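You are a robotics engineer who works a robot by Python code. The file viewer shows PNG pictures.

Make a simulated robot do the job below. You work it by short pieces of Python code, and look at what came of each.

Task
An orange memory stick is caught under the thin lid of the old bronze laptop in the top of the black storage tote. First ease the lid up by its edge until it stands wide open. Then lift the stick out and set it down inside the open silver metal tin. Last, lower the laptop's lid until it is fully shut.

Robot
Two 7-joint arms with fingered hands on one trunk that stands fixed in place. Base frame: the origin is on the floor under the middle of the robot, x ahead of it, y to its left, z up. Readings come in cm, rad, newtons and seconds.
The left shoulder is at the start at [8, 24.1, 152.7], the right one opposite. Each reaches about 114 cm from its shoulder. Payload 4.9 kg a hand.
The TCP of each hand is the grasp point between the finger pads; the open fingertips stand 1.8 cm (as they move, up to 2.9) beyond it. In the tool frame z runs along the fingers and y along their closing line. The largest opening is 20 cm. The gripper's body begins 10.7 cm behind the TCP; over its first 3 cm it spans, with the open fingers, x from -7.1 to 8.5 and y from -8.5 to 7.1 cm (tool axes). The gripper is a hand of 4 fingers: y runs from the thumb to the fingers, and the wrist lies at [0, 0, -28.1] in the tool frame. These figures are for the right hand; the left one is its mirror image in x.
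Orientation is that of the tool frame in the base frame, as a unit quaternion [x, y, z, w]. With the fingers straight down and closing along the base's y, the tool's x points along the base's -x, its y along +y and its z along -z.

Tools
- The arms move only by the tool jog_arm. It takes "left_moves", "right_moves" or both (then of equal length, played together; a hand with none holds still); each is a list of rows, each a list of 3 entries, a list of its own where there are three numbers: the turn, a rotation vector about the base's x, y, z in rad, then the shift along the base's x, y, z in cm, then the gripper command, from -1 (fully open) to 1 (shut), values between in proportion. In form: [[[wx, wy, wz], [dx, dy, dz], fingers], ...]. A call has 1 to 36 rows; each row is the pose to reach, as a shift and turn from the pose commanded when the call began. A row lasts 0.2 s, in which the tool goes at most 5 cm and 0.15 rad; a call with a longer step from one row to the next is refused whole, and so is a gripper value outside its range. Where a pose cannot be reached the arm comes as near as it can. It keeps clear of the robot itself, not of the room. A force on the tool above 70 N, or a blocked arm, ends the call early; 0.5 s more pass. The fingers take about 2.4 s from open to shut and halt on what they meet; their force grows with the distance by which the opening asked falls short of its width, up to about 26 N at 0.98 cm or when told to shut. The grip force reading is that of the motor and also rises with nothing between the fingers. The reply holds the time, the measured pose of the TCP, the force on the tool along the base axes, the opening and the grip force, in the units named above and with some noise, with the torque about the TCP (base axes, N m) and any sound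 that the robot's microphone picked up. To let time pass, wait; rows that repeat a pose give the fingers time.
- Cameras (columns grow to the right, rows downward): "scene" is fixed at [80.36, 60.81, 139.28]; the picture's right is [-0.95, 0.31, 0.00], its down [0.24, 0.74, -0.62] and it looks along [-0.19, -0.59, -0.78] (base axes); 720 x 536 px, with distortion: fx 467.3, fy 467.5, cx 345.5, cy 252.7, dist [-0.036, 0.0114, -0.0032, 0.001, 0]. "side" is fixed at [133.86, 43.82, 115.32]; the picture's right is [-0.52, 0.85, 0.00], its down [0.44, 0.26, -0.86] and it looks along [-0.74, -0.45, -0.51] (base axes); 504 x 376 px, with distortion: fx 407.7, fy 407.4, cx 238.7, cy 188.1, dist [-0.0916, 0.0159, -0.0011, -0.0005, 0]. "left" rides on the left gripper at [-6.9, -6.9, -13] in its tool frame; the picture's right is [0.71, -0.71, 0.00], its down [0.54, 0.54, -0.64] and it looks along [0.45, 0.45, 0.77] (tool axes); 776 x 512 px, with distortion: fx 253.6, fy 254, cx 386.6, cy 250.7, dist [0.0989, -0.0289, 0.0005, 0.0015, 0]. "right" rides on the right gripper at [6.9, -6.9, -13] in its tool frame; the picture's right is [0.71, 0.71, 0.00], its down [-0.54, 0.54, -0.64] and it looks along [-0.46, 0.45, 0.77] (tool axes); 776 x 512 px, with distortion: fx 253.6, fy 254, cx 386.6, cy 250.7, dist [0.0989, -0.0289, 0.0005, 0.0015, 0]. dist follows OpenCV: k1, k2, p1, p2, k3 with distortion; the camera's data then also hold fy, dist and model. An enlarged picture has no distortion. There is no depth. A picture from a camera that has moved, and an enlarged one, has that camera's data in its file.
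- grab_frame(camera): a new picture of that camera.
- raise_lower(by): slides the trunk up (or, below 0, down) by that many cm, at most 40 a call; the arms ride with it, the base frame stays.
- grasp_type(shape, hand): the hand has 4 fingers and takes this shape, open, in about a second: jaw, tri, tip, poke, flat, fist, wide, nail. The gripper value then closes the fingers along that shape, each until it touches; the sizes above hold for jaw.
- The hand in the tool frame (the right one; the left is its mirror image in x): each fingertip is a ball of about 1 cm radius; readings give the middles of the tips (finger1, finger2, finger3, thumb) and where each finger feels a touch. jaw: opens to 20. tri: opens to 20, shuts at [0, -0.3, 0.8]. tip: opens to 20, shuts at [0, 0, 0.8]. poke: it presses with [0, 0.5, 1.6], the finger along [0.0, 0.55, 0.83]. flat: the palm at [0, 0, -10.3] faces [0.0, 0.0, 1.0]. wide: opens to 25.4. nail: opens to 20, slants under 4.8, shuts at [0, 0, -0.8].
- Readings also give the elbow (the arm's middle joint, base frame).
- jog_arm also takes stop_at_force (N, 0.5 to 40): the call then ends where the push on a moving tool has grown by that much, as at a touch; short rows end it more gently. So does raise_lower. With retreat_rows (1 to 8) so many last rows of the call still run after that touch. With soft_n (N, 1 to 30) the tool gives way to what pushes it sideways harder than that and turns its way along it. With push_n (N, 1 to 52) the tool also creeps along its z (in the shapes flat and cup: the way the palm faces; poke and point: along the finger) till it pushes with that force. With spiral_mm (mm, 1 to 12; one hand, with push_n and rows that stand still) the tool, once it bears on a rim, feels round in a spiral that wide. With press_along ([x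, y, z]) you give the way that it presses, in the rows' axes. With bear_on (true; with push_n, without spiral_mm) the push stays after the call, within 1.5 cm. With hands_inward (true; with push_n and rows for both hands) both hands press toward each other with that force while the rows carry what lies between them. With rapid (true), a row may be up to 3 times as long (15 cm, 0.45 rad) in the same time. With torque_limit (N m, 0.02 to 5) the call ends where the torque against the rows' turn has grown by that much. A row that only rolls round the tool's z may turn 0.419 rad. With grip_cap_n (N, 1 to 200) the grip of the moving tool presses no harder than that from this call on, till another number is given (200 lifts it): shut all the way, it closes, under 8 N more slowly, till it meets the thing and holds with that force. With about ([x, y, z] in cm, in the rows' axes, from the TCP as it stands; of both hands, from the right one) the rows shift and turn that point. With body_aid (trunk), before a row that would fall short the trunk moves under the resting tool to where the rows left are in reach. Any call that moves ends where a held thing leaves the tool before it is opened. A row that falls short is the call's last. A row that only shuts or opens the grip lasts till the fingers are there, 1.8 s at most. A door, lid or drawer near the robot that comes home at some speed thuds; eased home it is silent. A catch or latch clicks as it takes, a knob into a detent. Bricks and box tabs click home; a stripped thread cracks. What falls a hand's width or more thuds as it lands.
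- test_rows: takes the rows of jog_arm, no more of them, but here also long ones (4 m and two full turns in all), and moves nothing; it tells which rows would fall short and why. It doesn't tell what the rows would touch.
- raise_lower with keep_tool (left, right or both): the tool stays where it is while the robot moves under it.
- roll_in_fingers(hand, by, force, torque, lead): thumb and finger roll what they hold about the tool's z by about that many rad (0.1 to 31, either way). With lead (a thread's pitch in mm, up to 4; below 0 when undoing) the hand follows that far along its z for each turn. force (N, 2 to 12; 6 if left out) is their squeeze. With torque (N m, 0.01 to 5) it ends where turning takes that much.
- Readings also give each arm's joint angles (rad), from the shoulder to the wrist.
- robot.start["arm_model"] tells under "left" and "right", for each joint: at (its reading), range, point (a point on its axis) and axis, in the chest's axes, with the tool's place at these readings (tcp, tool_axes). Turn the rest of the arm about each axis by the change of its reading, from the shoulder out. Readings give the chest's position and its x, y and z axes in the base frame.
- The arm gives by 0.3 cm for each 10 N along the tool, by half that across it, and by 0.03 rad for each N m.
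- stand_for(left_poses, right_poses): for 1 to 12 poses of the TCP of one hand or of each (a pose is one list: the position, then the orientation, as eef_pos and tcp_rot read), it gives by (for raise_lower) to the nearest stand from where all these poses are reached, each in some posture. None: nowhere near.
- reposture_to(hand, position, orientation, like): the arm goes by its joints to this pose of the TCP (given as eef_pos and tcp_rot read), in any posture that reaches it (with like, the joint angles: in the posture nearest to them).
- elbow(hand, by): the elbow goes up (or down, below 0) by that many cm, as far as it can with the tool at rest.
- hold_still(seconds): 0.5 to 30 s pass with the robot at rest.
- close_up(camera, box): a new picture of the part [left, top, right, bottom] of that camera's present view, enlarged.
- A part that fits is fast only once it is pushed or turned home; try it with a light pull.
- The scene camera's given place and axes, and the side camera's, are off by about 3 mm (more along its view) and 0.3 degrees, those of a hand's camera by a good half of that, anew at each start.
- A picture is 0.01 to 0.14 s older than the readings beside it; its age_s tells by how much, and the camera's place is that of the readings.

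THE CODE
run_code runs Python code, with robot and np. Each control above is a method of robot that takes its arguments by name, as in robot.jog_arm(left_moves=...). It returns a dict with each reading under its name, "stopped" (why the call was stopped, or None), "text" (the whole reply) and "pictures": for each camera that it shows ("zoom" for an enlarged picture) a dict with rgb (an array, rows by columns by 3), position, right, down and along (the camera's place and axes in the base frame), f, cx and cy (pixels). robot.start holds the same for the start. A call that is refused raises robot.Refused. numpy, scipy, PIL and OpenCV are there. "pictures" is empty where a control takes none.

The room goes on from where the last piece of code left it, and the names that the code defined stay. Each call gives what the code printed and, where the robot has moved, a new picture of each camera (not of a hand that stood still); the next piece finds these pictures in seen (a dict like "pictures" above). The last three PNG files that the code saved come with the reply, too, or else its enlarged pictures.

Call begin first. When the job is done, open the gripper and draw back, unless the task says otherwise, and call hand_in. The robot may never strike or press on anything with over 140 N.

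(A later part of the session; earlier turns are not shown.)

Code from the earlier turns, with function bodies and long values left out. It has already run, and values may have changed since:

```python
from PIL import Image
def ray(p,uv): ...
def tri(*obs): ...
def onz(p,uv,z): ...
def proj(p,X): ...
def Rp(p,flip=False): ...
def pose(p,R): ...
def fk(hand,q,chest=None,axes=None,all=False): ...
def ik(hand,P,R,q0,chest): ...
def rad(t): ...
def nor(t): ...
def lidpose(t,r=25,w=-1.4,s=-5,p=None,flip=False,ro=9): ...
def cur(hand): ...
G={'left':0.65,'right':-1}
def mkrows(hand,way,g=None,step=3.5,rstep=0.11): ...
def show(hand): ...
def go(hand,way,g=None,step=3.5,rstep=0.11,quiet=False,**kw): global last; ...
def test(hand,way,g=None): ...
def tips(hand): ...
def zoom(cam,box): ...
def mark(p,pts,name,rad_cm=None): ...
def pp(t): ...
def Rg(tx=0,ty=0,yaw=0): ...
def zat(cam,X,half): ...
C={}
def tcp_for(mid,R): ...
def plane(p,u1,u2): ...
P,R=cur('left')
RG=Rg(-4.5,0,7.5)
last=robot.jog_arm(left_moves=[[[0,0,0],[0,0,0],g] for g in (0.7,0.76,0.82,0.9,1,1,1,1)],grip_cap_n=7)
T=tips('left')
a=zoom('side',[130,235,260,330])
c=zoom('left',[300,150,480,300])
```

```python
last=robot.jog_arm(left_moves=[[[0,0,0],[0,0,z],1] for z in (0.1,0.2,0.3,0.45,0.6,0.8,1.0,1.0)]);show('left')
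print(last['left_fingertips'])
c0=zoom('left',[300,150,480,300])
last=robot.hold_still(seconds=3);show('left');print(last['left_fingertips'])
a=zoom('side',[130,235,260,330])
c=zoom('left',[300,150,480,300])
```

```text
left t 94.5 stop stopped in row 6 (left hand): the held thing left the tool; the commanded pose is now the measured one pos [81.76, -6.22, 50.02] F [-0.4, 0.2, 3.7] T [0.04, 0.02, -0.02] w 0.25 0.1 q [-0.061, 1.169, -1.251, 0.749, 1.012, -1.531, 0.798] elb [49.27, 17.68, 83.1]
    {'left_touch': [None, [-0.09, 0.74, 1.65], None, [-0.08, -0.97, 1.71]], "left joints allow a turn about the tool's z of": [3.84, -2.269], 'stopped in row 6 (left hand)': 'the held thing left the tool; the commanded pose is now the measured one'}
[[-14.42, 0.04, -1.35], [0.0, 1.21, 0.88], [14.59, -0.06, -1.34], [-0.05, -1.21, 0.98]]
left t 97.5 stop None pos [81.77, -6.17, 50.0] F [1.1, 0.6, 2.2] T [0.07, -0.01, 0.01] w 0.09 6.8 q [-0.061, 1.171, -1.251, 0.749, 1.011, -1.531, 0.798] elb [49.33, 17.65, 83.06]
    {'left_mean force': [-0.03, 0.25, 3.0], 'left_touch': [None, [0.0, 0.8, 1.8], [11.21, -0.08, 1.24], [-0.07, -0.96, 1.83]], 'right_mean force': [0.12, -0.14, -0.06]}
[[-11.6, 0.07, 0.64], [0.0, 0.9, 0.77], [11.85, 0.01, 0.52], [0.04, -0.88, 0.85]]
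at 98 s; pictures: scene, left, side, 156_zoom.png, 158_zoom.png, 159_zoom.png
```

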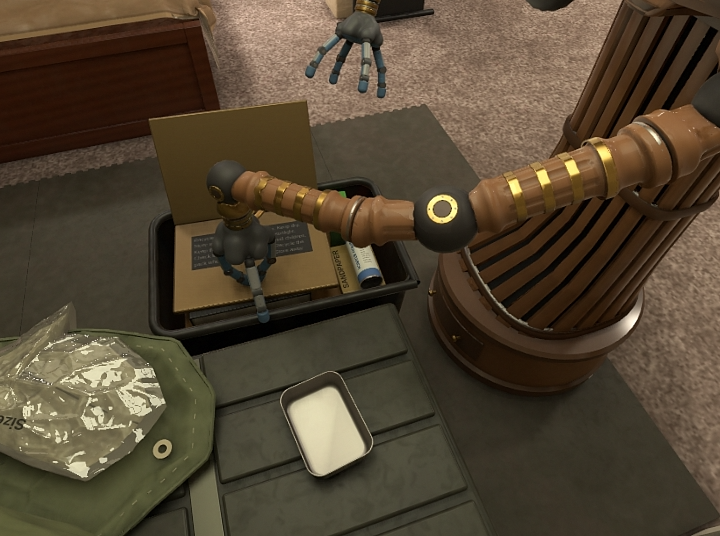

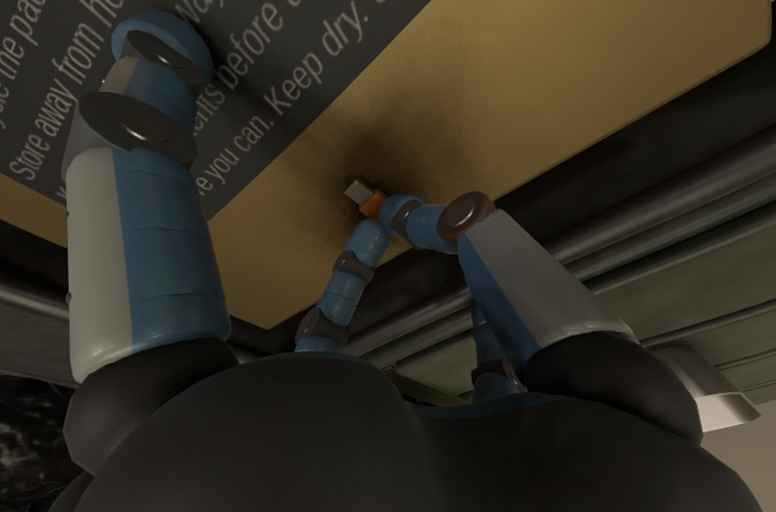

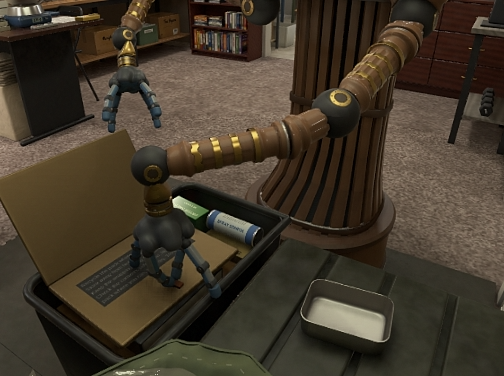

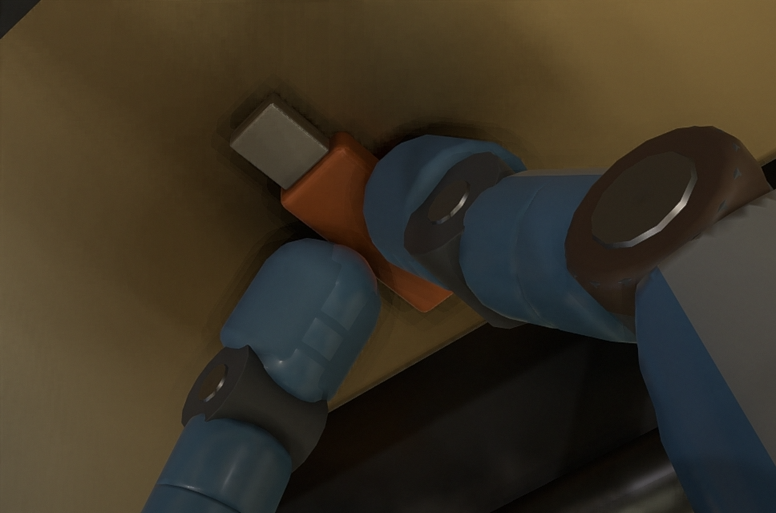

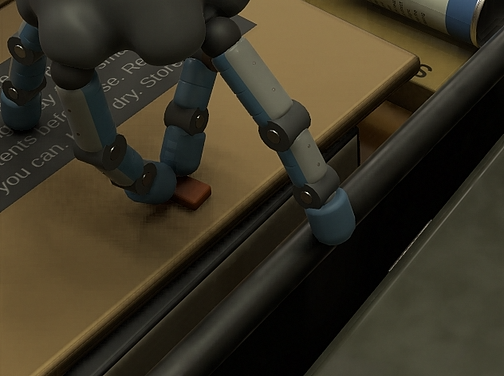

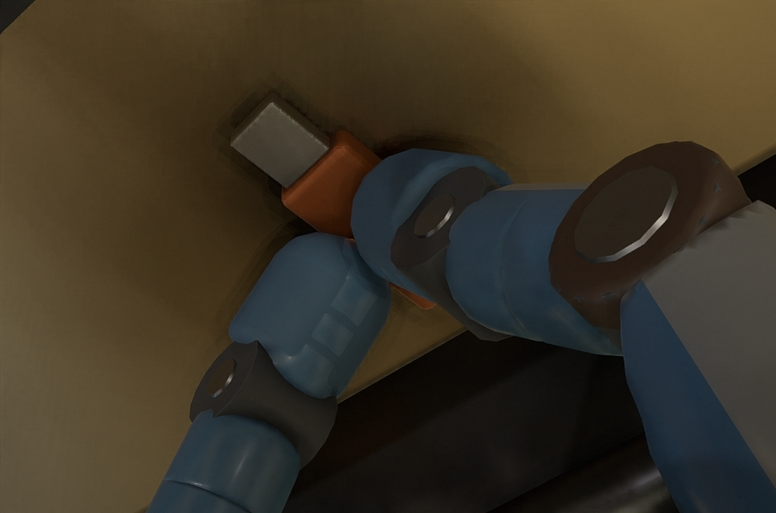

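```python
last=robot.jog_arm(left_moves=[[[0,0,0],[0,0,z],1] for z in (0.4,0.8,1.2,1.5)]+[[[0,0,0],[0,0,1.5],0.62]]*2);G['left']=0.62;show('left');print(last['left_fingertips'])
c=zoom('left',[300,140,480,290]);mark(c,list(C.values()),'c.png')
```

```text
left t 99.4 stop None pos [81.73, -6.07, 51.33] F [-0.1, 0.0, -0.3] T [0.04, 0.0, -0.02] w 3.78 0.1 q [-0.047, 1.178, -1.244, 0.782, 1.011, -1.557, 0.808] elb [49.76, 18.2, 83.64]
    {'left_mean force': [0.13, 0.22, 0.17], 'right_mean force': [0.21, -0.33, 0.34], "left joints allow a turn about the tool's z of": [3.84, -2.269]}
[[-14.57, 0.04, -1.35], [-0.12, 2.87, 0.83], [14.27, -0.06, -1.05], [-0.03, -2.9, 0.81]]
at 99 s; pictures: scene, left, side, c.png
```

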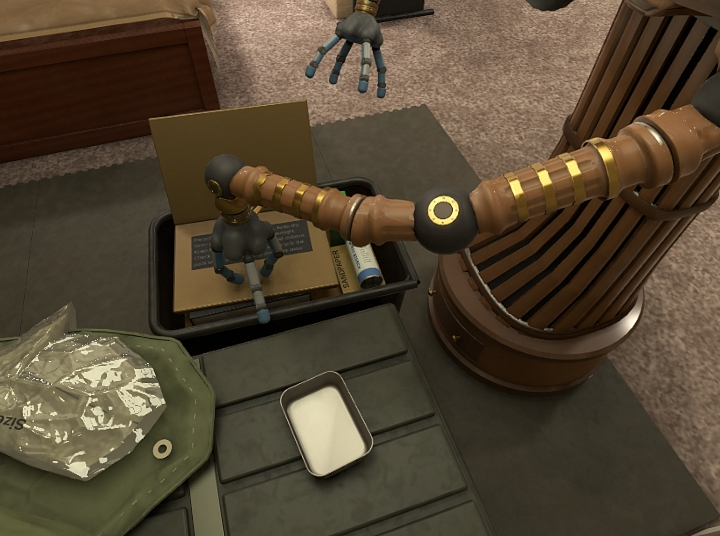

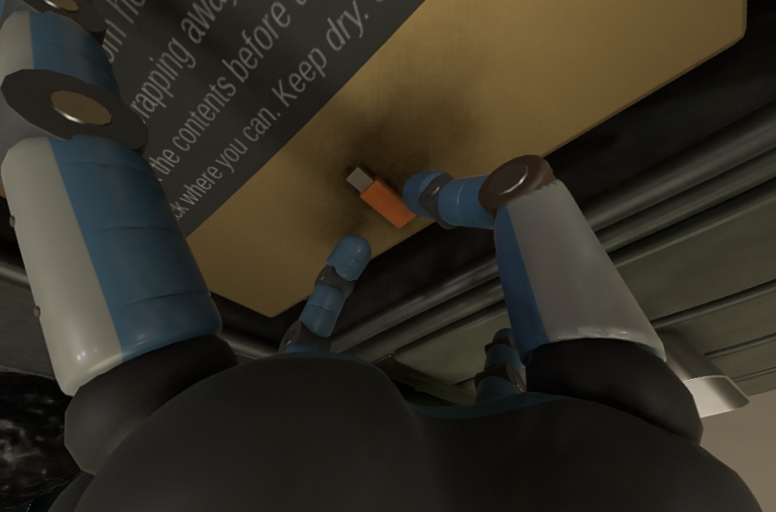

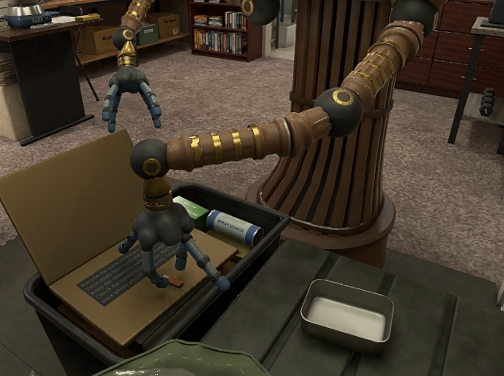

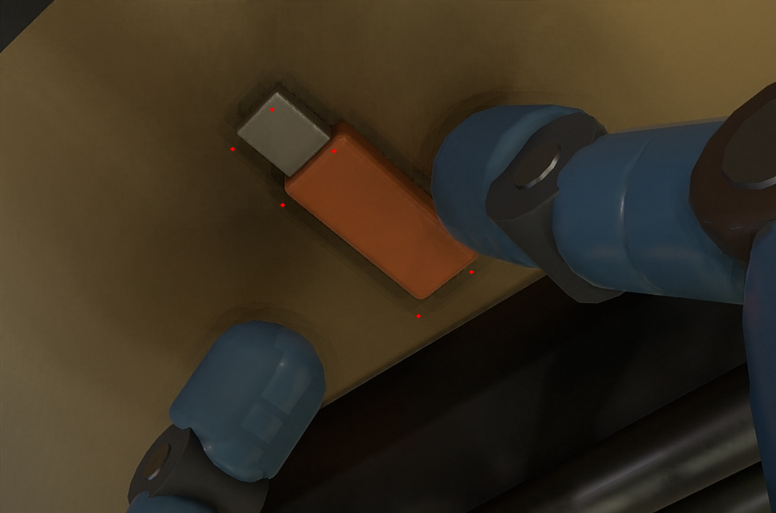

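```python
cc=[onz(c,uv,48.25) for uv in [(285,187),(341,128),(422,299),(475,260)]];print(np.array(cc));mid=np.mean(cc,0);print(mid)
M=np.array([mid[0],mid[1]-0.1,48.62])
R_=Rg(-4,0,7.5)
go('left',[(tcp_for(M+[0,0,0.8],R_),R_)],step=0.5)
go('left',[(tcp_for(M,R_),R_)],step=0.15,stop_at_force=3.5)
print(tips('left'))
last=robot.jog_arm(left_moves=[[[0,0,0],[0,0,0],g] for g in (0.68,0.74,0.79,0.82,0.82,0.82)]);G['left']=0.82;show('left');print(last['left_fingertips'])
def sw(phi):
    tx=np.interp(phi,[0,55,85,110],[-4,-4,-1,-0.5]);R=Rg(tx,0,7.5+phi)
    dz=1.9*abs(np.sin(np.radians(tx))*np.sin(np.radians(phi)))
    return tcp_for(M+[0,-0.012*phi,dz],R),R
test('left',[sw(p) for p in range(5,111,5)])
go('left',[sw(p) for p in range(3,46,3)],stop_at_force=4)
print(tips('left'))
c=zoom('left',[300,140,480,290])
a=zoom('side',[110,215,290,340])
```

```text
[[82.1  -8.06 48.25]
 [80.42 -8.17 48.25]
 [82.07 -3.98 48.25]
 [80.56 -3.96 48.25]]
[81.29 -6.04 48.25]
left t 100.3 stop None pos [81.17, -6.3, 50.33] F [-0.1, 0.4, -0.3] T [-0.01, 0.01, 0.0] w 3.78 0.1 q [-0.047, 1.162, -1.241, 0.784, 1.005, -1.546, 0.808] elb [49.22, 18.44, 82.6]
    {"left joints allow a turn about the tool's z of": [3.84, -2.269]}
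left t 102.2 stop None pos [81.38, -6.14, 49.51] F [0.5, -1.6, 2.6] T [-0.01, -0.01, -0.01] w 3.84 0.1 q [-0.054, 1.157, -1.241, 0.759, 1.002, -1.531, 0.789] elb [49.09, 18.15, 82.68]
    {'left_touch': [None, [-0.63, 2.6, 1.88], None, [-0.61, -2.93, 2.01]], "left joints allow a turn about the tool's z of": [3.84, -2.269]}
[[ 81.67 -20.77  49.81]
 [ 84.25  -6.15  48.68]
 [ 81.08   8.01  51.58]
 [ 78.51  -6.16  48.72]]
left t 103.3 stop stopped in row 2 (left hand): the held thing left the tool; the commanded pose is now the measured one pos [81.47, -6.01, 49.23] F [-0.5, -0.8, 0.7] T [-0.02, -0.01, 0.0] w 3.29 7.2 q [-0.054, 1.157, -1.241, 0.759, 1.002, -1.531, 0.789] elb [49.13, 18.19, 82.39]
    {'left_mean force': [-0.01, -0.01, 1.18], 'right_mean force': [0.24, 0.02, -0.09], "left joints allow a turn about the tool's z of": [3.84, -2.269], 'stopped in row 2 (left hand)': 'the held thing left the tool; the commanded pose is now the measured one'}
[[-12.92, 0.03, -0.02], [-0.02, 1.66, 0.45], [13.0, -0.05, -0.01], [-0.01, -2.09, 0.51]]
every row is in reach
left fingertips at the last pose, as now bent (base frame): [[93.0, -3.0, 49.5], [80.6, -6.0, 49.2], [69.2, -12.2, 49.5], [81.9, -9.4, 49.0]]
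left t 107.0 stop None pos [81.26, -6.75, 49.66] F [-0.9, 0.1, 2.5] T [-0.01, 0.02, 0.03] w 1.74 0.0 q [-0.072, 1.129, -1.157, 0.77, 0.925, -1.557, 1.569] elb [48.72, 17.25, 81.46]
    {'left_touch': [None, [0.26, 1.25, 1.4], None, [-0.57, -1.77, 1.75]], "left joints allow a turn about the tool's z of": [4.538, -1.571]}
[[ 91.76 -16.99  50.41]
 [ 82.53  -5.29  48.99]
 [ 70.73   3.3   51.61]
 [ 80.    -8.03  48.73]]
at 107 s; pictures: scene, left, side, 169_zoom.png, 170_zoom.png
```

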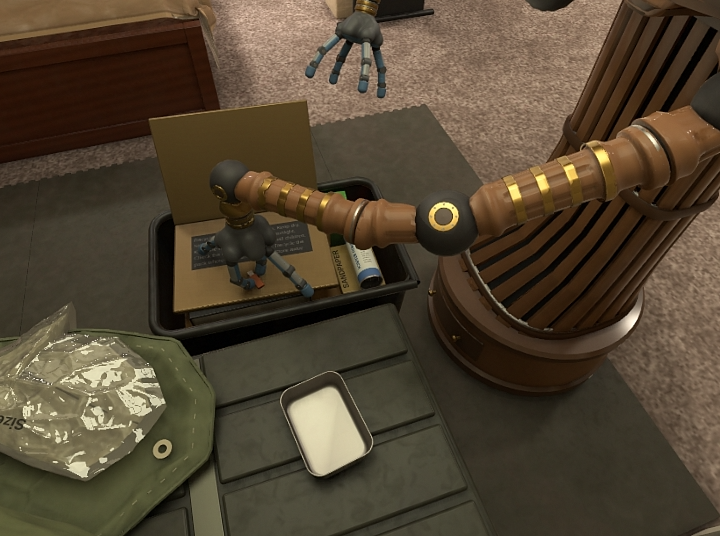

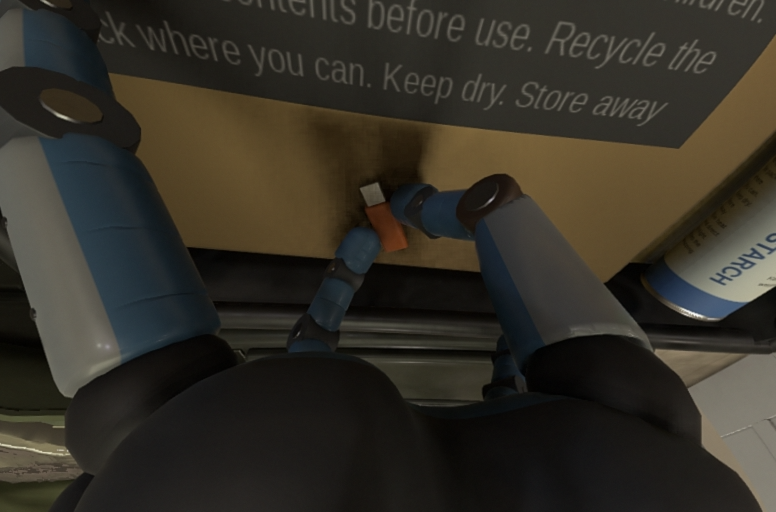

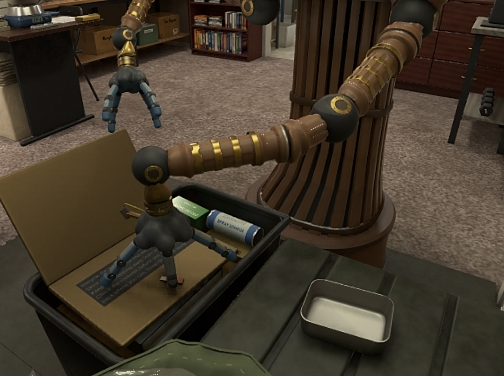

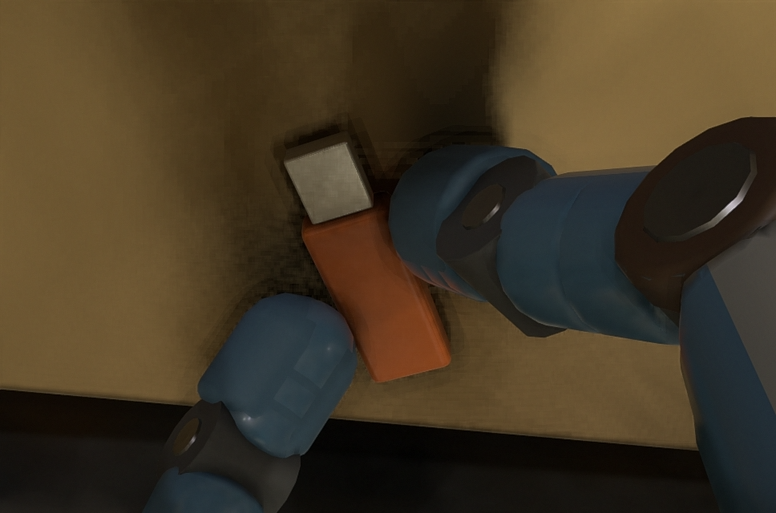

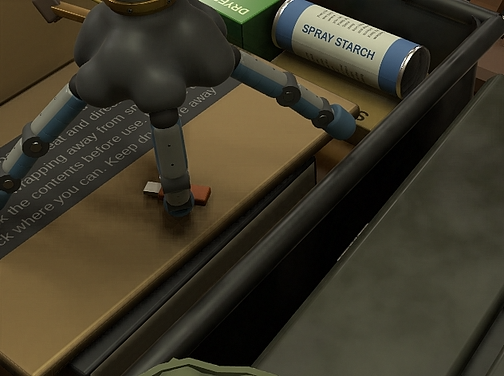

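```python
M[2]=48.68
go('left',[sw(p) for p in range(48,79,3)],stop_at_force=4)
print(tips('left'))
c0=zoom('left',[300,140,480,290])
if not last['stopped']:
    go('left',[sw(p) for p in range(81,103,3)],stop_at_force=4)
    print(tips('left'))
c=zoom('left',[300,140,480,290])
a=zoom('side',[110,215,290,340])
```

```text
left t 109.7 stop None pos [81.15, -7.18, 49.57] F [-0.9, -0.1, 2.3] T [0.0, 0.01, -0.03] w 1.72 0.0 q [-0.079, 1.091, -1.047, 0.775, 0.857, -1.573, 2.119] elb [48.33, 17.19, 80.27]
    {'left_touch': [None, [0.28, 1.16, 1.32], None, [-0.53, -1.54, 1.48]], "left joints allow a turn about the tool's z of": [5.061, -0.873]}
[[95.53 -9.93 50.74]
 [81.42 -5.28 48.86]
 [66.79 -4.54 51.1 ]
 [80.81 -9.04 48.71]]
left t 111.8 stop None pos [81.38, -7.32, 49.52] F [-0.4, 0.2, 2.5] T [0.02, 0.0, -0.02] w 2.03 5.3 q [-0.082, 1.075, -1.002, 0.782, 0.824, -1.569, 2.52] elb [48.22, 17.35, 80.07]
    {'left_touch': [None, [0.23, 0.94, 1.28], None, [-0.12, -1.02, 1.2]], "left joints allow a turn about the tool's z of": [5.585, -0.524]}
[[ 95.15  -4.08  50.48]
 [ 81.08  -6.13  49.04]
 [ 67.62 -10.59  50.33]
 [ 81.69  -8.81  48.92]]
at 112 s; pictures: scene, left, side, 173_zoom.png, 175_zoom.png, 176_zoom.png
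```

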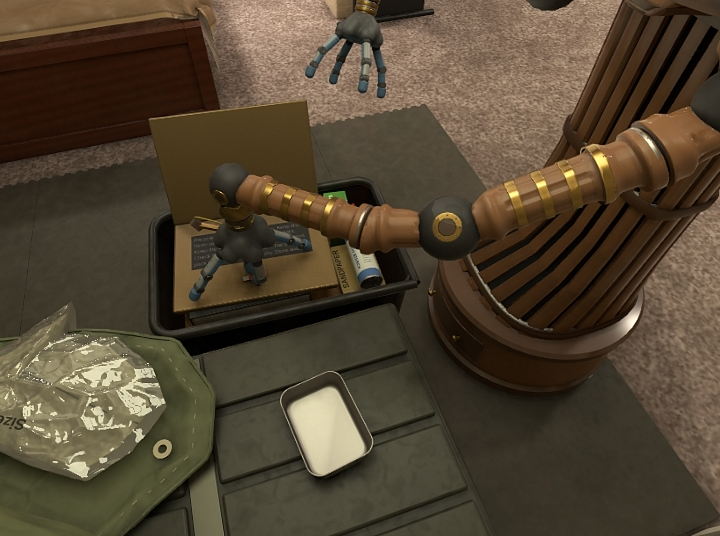

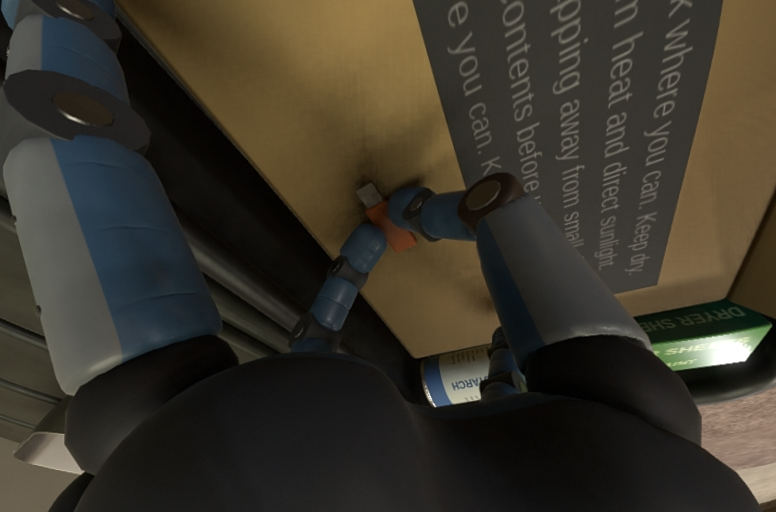

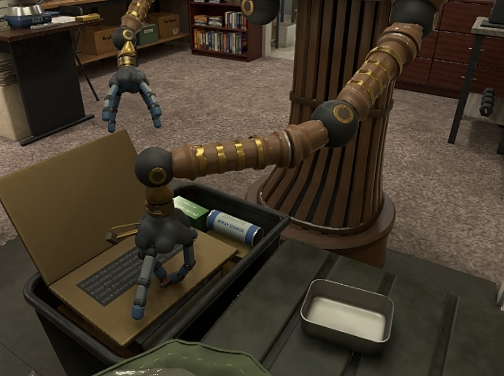

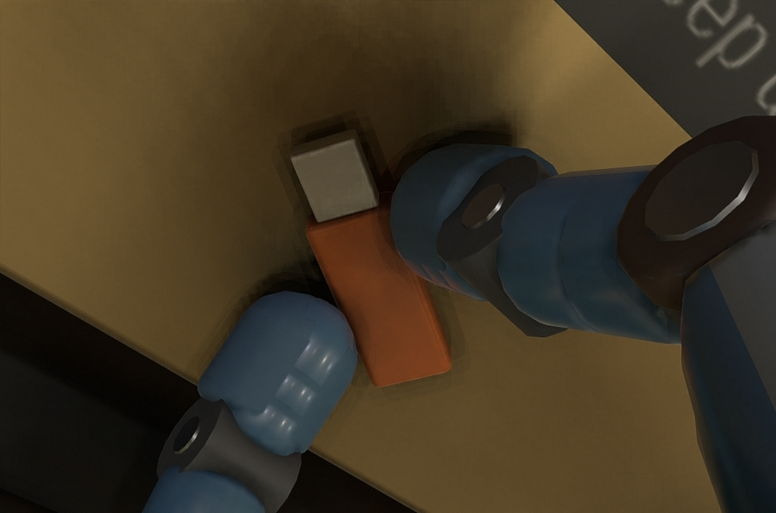

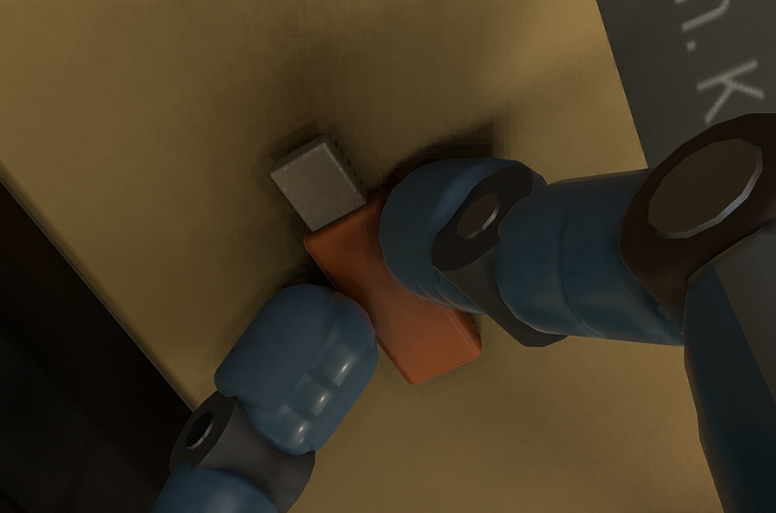

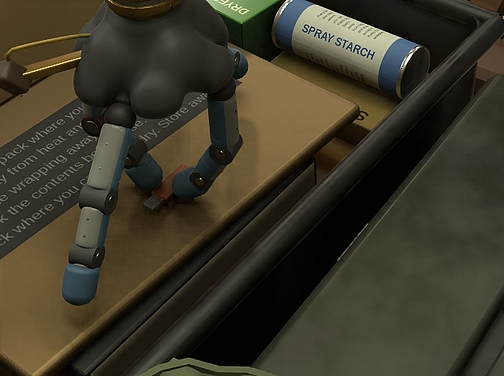

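```python
last=robot.jog_arm(left_moves=[[[0,0,0],[0,0,0],g] for g in (0.75,0.68,0.6,0.6)]);G['left']=0.6;show('left')
P,R=cur('left')
go('left',[(P+[0,0,2],R),([81.4,-7.3,56],Rg(0,0,97))],step=1.0)
last=robot.grasp_type(shape='nail',hand='left');G['left']=-1
SX=[81.4,-7.4,48.2]
W=[zat('left',SX,70)]
last=robot.jog_arm(left_moves=[[[0,0,0],[0,0,0],0.72]]*3);G['left']=0.72;show('left');print(last['left_fingertips'])
go('left',[([81.4,-7.3,52.5],Rg(0,0,97))],step=1.0)
W.append(zat('left',SX,80))
W.append(zat('side',SX,42))
for i,p in enumerate(W):Image.fromarray(p['rgb']).save(f'v{i}.png')
```

```text
left t 113.5 stop None pos [81.34, -7.44, 49.46] F [-0.1, 0.3, 0.8] T [0.0, 0.0, 0.01] w 4.04 0.1 q [-0.082, 1.073, -1.004, 0.782, 0.824, -1.569, 2.519] elb [48.22, 17.35, 80.07]
    {'left_mean force': [0.15, -0.08, 0.29], 'right_mean force': [-0.14, -0.05, -0.12], "left joints allow a turn about the tool's z of": [5.585, -0.524]}
left t 115.4 stop None pos [81.53, -7.15, 55.96] F [-0.6, -0.4, 0.0] T [0.0, 0.01, -0.01] w 4.04 0.1 q [-0.031, 1.122, -1.016, 0.897, 0.878, -1.665, 2.349] elb [49.15, 19.23, 82.25]
    {"left joints allow a turn about the tool's z of": [5.411, -0.698]}
left t 120.0 stop None pos [81.53, -7.18, 55.95] F [-0.2, 0.1, 0.2] T [-0.01, 0.04, -0.02] w 2.81 0.0 q [-0.033, 1.122, -1.016, 0.895, 0.878, -1.665, 2.351] elb [49.18, 18.92, 82.05]
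    {'left_mean force': [-0.07, 0.08, -0.03], 'right_mean force': [0.06, 0.01, 0.08], "left joints allow a turn about the tool's z of": [5.411, -0.698]}
[[-14.49, 0.0, -1.24], [0.02, 2.31, -0.78], [14.3, 0.0, -1.09], [-0.07, -2.41, -0.79]]
left t 121.2 stop None pos [81.35, -7.41, 52.38] F [0.5, 0.2, 0.2] T [0.03, 0.01, -0.01] w 2.77 0.0 q [-0.052, 1.094, -1.016, 0.841, 0.857, -1.611, 2.32] elb [48.88, 18.24, 80.72]
    {"left joints allow a turn about the tool's z of": [5.411, -0.698]}
at 121 s; pictures: scene, left, side, v0.png, v1.png, v2.png
```

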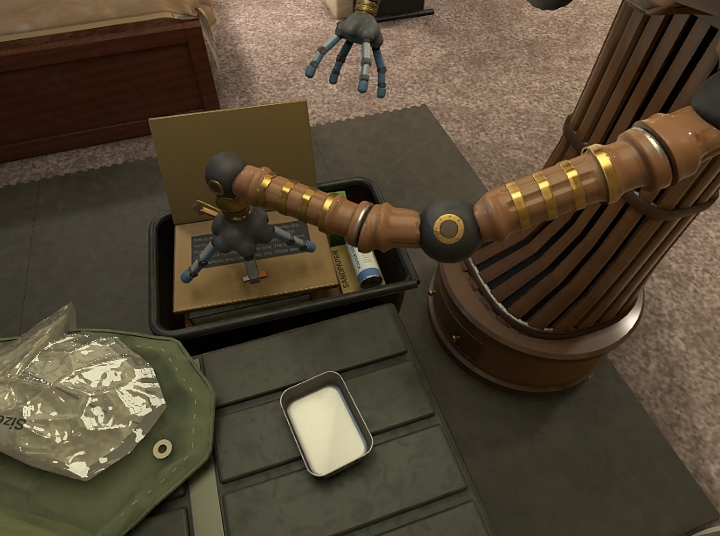

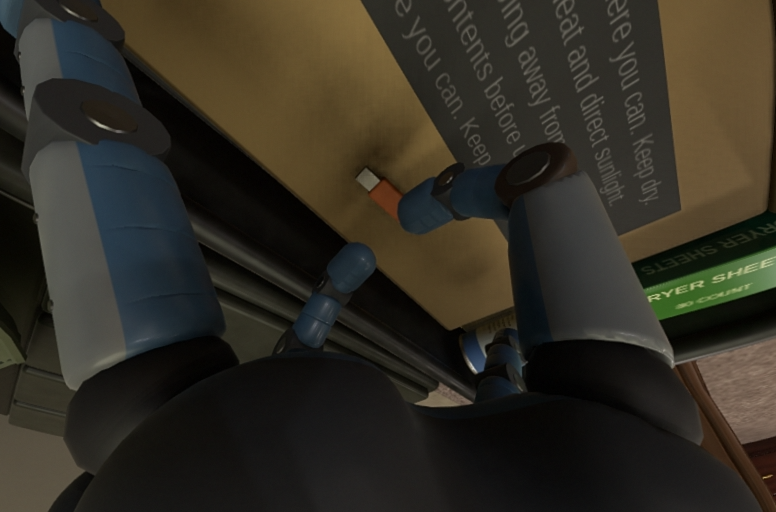

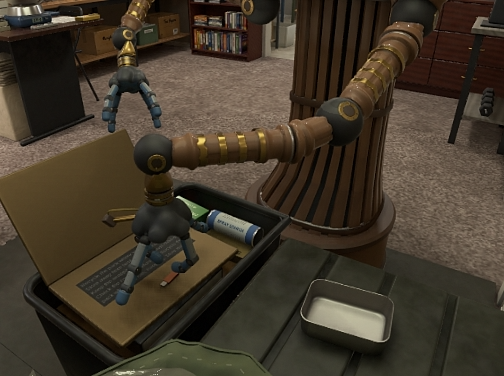

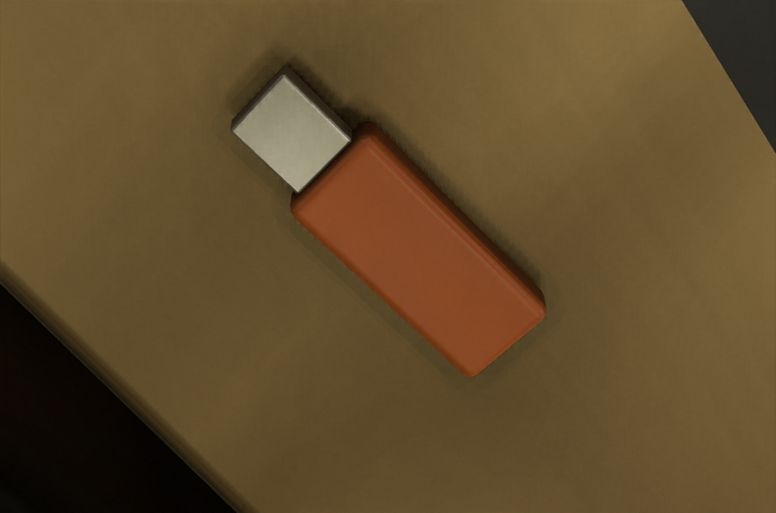

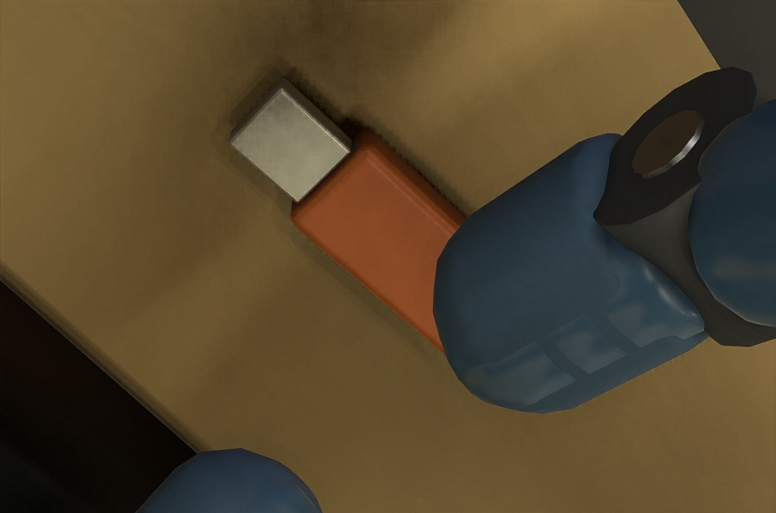

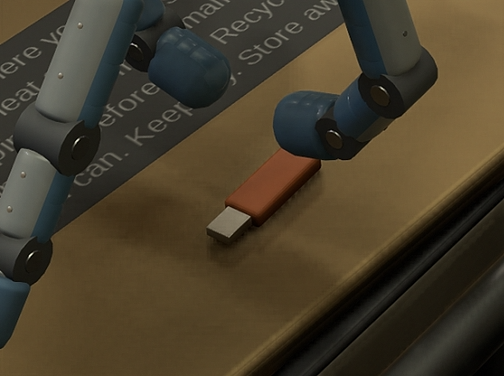

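```python
cc=np.array([onz(W[0],uv,48.25) for uv in [(291,209),(366,132),(472,377),(543,317)]]);print(cc);mid=cc.mean(0)
pl=np.array([onz(W[0],uv,48.08) for uv in [(232,128),(283,74)]]);print(pl)
pl1=np.array([onz(W[1],uv,48.08) for uv in [(231,143),(280,88)]]);print(pl1)
ax=(cc[0]+cc[1]-cc[2]-cc[3])/2;ang=np.degrees(np.arctan2(ax[1],ax[0]));print(mid,ang)
u=ax/np.linalg.norm(ax)
M=mid+0.3*u
RN=Rg(0,0,90+6.26+ang);print(RN.as_matrix(),M)
go('left',[([M[0],M[1],49.3],RN)],step=0.6,stop_at_force=3)
go('left',[([M[0],M[1],48.6],RN)],step=0.3,stop_at_force=3)
print(tips('left'))
c=zoom('left',[300,140,480,300]);mark(c,list(cc)+list(pl),'c.png')
a=zat('side',SX,50);mark(a,tips('left'),'a.png',1)
```

```text
[[83.   -6.88 48.25]
 [83.05 -8.52 48.25]
 [78.92 -6.93 48.25]
 [78.95 -8.47 48.25]]
[[84.42 -7.09 48.08]
 [84.44 -8.2  48.08]]
[[84.36 -6.99 48.08]
 [84.41 -8.13 48.08]]
[80.98 -7.7  48.25] 0.07292854424885943
[[-1. -0.  0.]
 [-0.  1. -0.]
 [ 0. -0. -1.]] [81.28 -7.7  48.25]
left t 122.9 stop None pos [81.38, -7.66, 49.43] F [-0.2, 0.4, -0.5] T [0.02, 0.04, 0.01] w 2.77 0.0 q [-0.082, 1.077, -1.012, 0.777, 0.843, -1.559, 2.288] elb [47.96, 17.32, 80.03]
    {"left joints allow a turn about the tool's z of": [5.411, -0.698]}
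left t 123.8 stop None pos [81.0, -7.65, 48.67] F [0.5, -0.8, -0.3] T [-0.03, 0.03, -0.03] w 2.77 0.1 q [-0.075, 1.082, -1.049, 0.777, 0.873, -1.543, 2.299] elb [47.94, 17.77, 79.96]
    {"left joints allow a turn about the tool's z of": [5.411, -0.698]}
[[ 95.49  -7.65  49.85]
 [ 80.96  -5.31  49.4 ]
 [ 66.7   -7.65  49.82]
 [ 81.07 -10.06  49.45]]
at 124 s; pictures: scene, left, side, c.png, a.png
```

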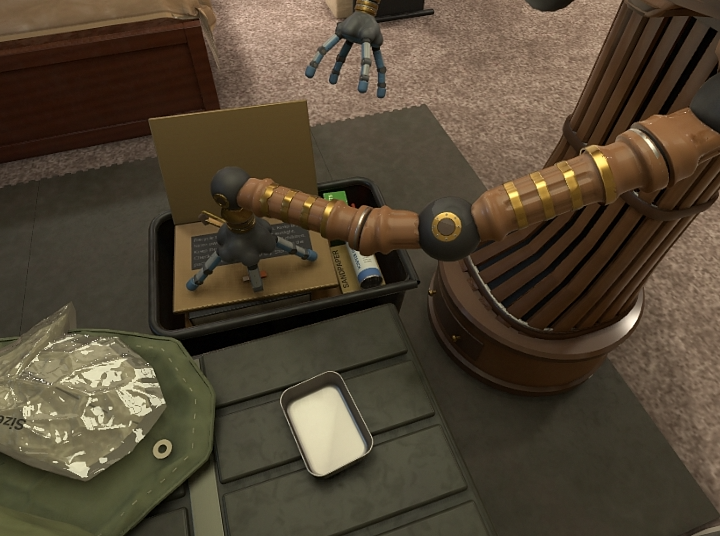

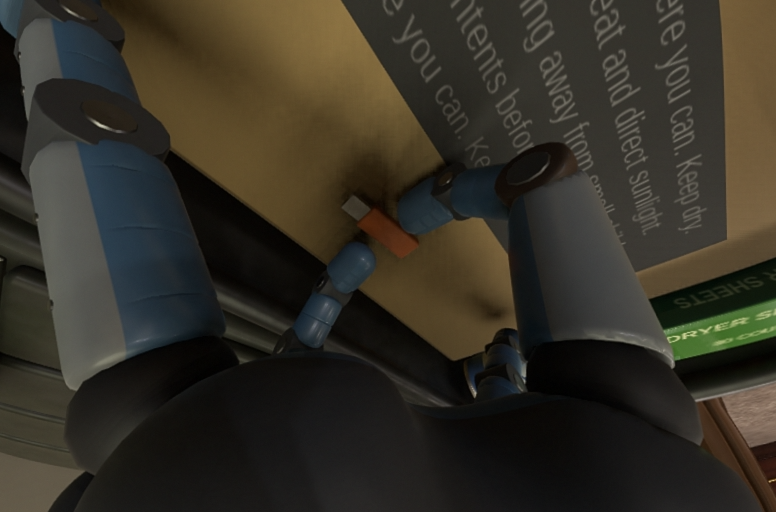

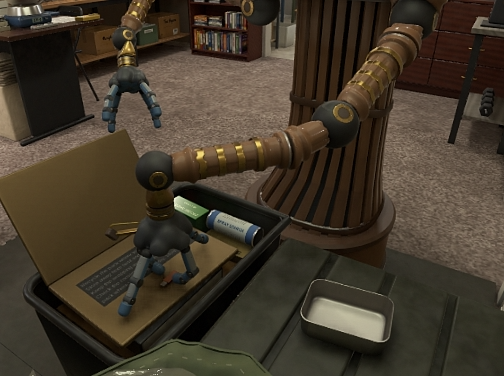

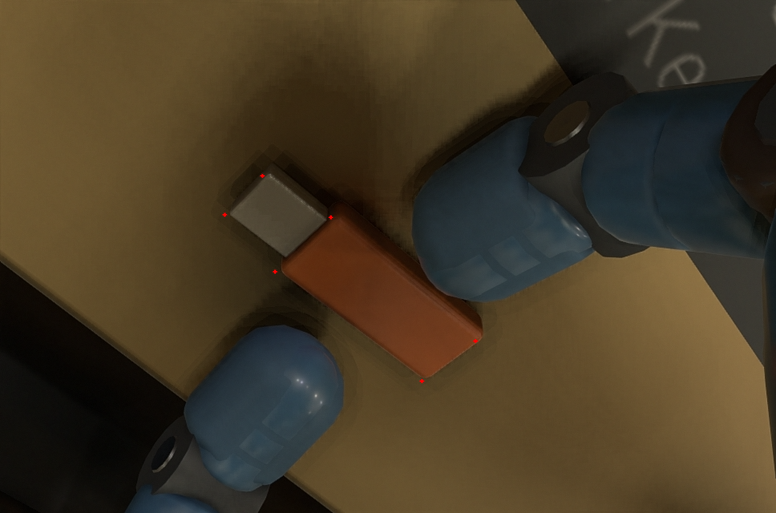

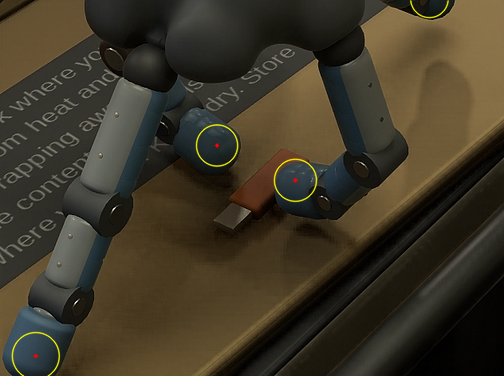

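```python
last=robot.jog_arm(left_moves=[[[0,0,0],[0.15,0,0],0.72]]*6,push_n=3);show('left');print(tips('left'))
if last['left_wrist_force'][2]<1.5:
    last=robot.jog_arm(left_moves=[[[0,0,0],[0,0,0],0.72]]*6,push_n=3);show('left');print(tips('left'))
last=robot.jog_arm(left_moves=[[[0,0,0],[0,0,0],1]]*6,push_n=3,grip_cap_n=5);G['left']=1;show('left');print(tips('left'),last['left_fingertips'])
c=zoom('left',[300,140,480,300])
a=zat('side',SX,50)
```

```text
left t 125.3 stop None pos [81.22, -7.66, 47.86] F [0.5, 0.1, -0.4] T [0.0, 0.03, -0.05] w 2.77 0.1 q [-0.086, 1.08, -1.047, 0.747, 0.869, -1.524, 2.286] elb [48.06, 16.9, 79.86]
    {'left_mean force': [0.17, 0.24, -0.44], 'right_mean force': [0.4, 0.28, -0.01], "left joints allow a turn about the tool's z of": [5.236, -0.698]}
[[ 95.71  -7.66  49.07]
 [ 81.18  -5.32  48.58]
 [ 66.92  -7.66  48.98]
 [ 81.29 -10.07  48.65]]
left t 127.0 stop None pos [81.2, -7.75, 47.53] F [1.7, -0.1, 1.9] T [-0.04, -0.02, 0.0] w 2.81 0.1 q [-0.089, 1.079, -1.045, 0.738, 0.869, -1.518, 2.283] elb [47.78, 16.81, 79.86]
    {'left_mean force': [0.38, -0.04, 1.72], 'left_touch': [None, [-0.02, 2.42, 0.16], None, [0.03, -2.29, 0.08]], 'right_mean force': [-0.07, -0.16, 0.03], "left joints allow a turn about the tool's z of": [5.236, -0.698]}
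[[ 95.69  -7.75  48.74]
 [ 81.18  -5.32  48.31]
 [ 66.9   -7.75  48.65]
 [ 81.16 -10.01  48.36]]
left t 128.6 stop None pos [81.33, -7.74, 47.59] F [-0.9, 0.3, 5.9] T [-0.02, -0.11, 0.01] w 1.56 4.5 q [-0.089, 1.079, -1.045, 0.74, 0.869, -1.518, 2.283] elb [47.78, 16.81, 79.86]
    {'left_mean force': [-0.03, 0.05, 3.4], 'left_touch': [[-13.72, 0.01, 0.19], [0.02, 0.95, -0.66], [13.69, -0.06, 0.39], [-0.02, -0.88, -0.55]], 'right_mean force': [-0.21, -0.05, -0.22], "left joints allow a turn about the tool's z of": [5.236, -0.698]}
[[95.08 -7.79 48.18]
 [81.35 -6.05 48.53]
 [67.63 -7.75 48.11]
 [81.31 -9.46 48.37]] [[-13.75, -0.05, -0.62], [-0.02, 1.69, -0.94], [13.7, -0.01, -0.49], [0.02, -1.72, -0.78]]
at 129 s; pictures: scene, left, side, 199_zoom.png, 201_zoom.png
```

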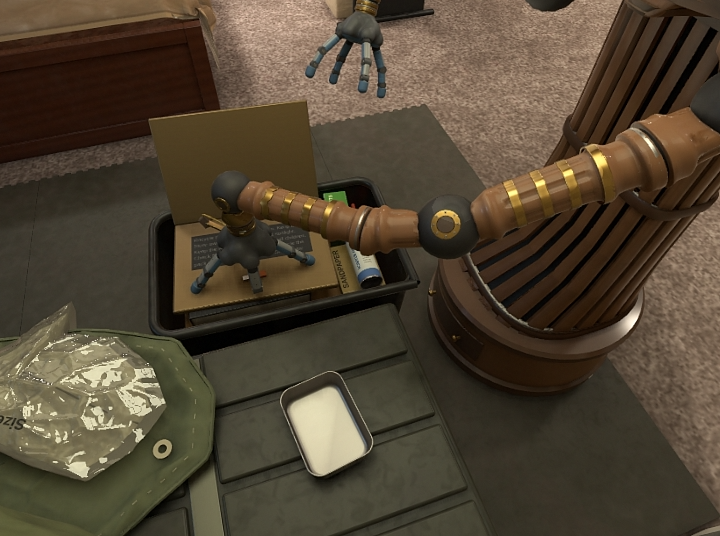

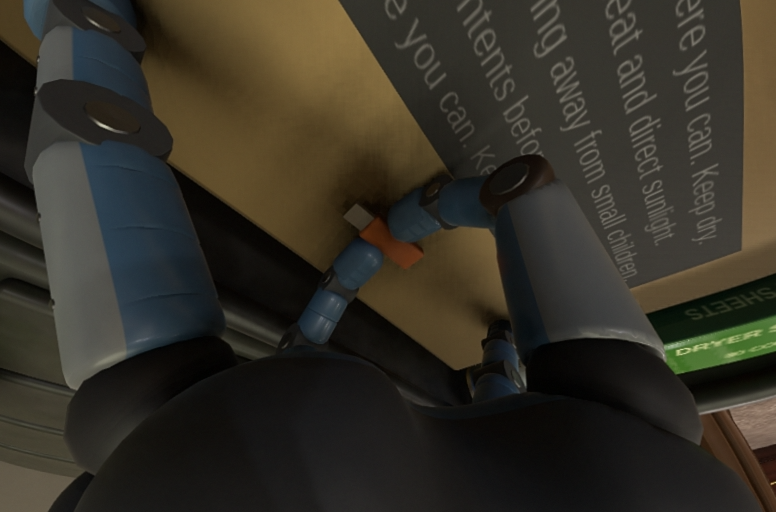

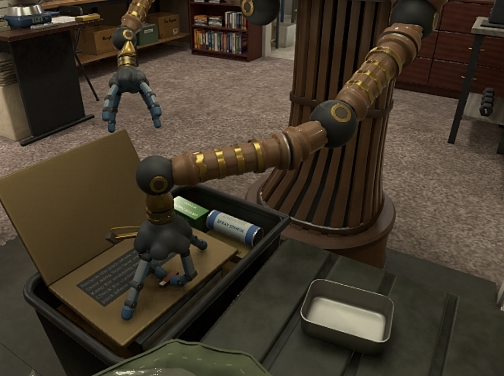

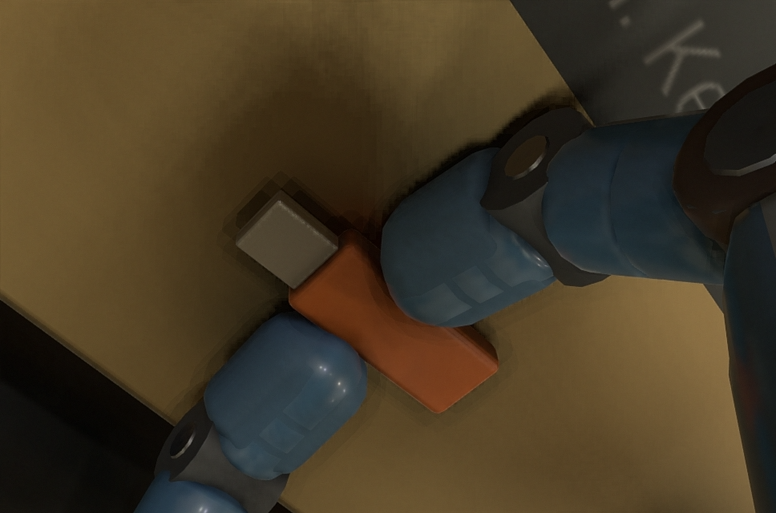

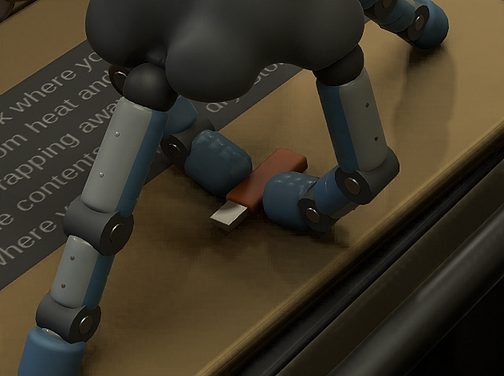

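```python
last=robot.jog_arm(left_moves=[[[0,0,0],[0,0,z],1] for z in (0.8,1.6,1.6)]);show('left');print(last['left_fingertips'])
c0=zoom('left',[300,150,480,300])
last=robot.hold_still(seconds=3);show('left');print(last['left_fingertips'])
c=zoom('left',[300,150,480,300])
a=zat('side',SX,50)
```

```text
left t 129.6 stop None pos [81.19, -7.58, 48.97] F [-0.1, 0.1, 0.0] T [-0.05, -0.03, -0.03] w 1.49 4.8 q [-0.075, 1.082, -1.04, 0.78, 0.866, -1.55, 2.297] elb [48.02, 17.45, 80.16]
    {'left_touch': [None, [-0.01, 0.92, -0.71], None, [-0.07, -0.77, -0.66]], "left joints allow a turn about the tool's z of": [5.411, -0.698]}
[[-12.29, 0.09, 0.28], [-0.04, 1.72, -0.74], [12.16, 0.04, 0.37], [0.04, -1.63, -0.81]]
left t 132.6 stop None pos [81.19, -7.57, 48.98] F [-0.1, -0.4, -0.4] T [-0.07, 0.02, 0.02] w 1.48 4.3 q [-0.075, 1.082, -1.04, 0.778, 0.866, -1.55, 2.295] elb [48.02, 17.45, 80.16]
    {'left_mean force': [0.05, -0.11, -0.15], 'left_touch': [None, [0.02, 0.88, -0.77], None, [0.04, -0.91, -0.63]], 'right_mean force': [0.06, -0.11, -0.15]}
[[-12.23, 0.03, 0.35], [-0.04, 1.72, -0.74], [12.16, 0.04, 0.37], [0.04, -1.63, -0.81]]
at 133 s; pictures: scene, left, side, 204_zoom.png, 206_zoom.png, 208_zoom.png
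```

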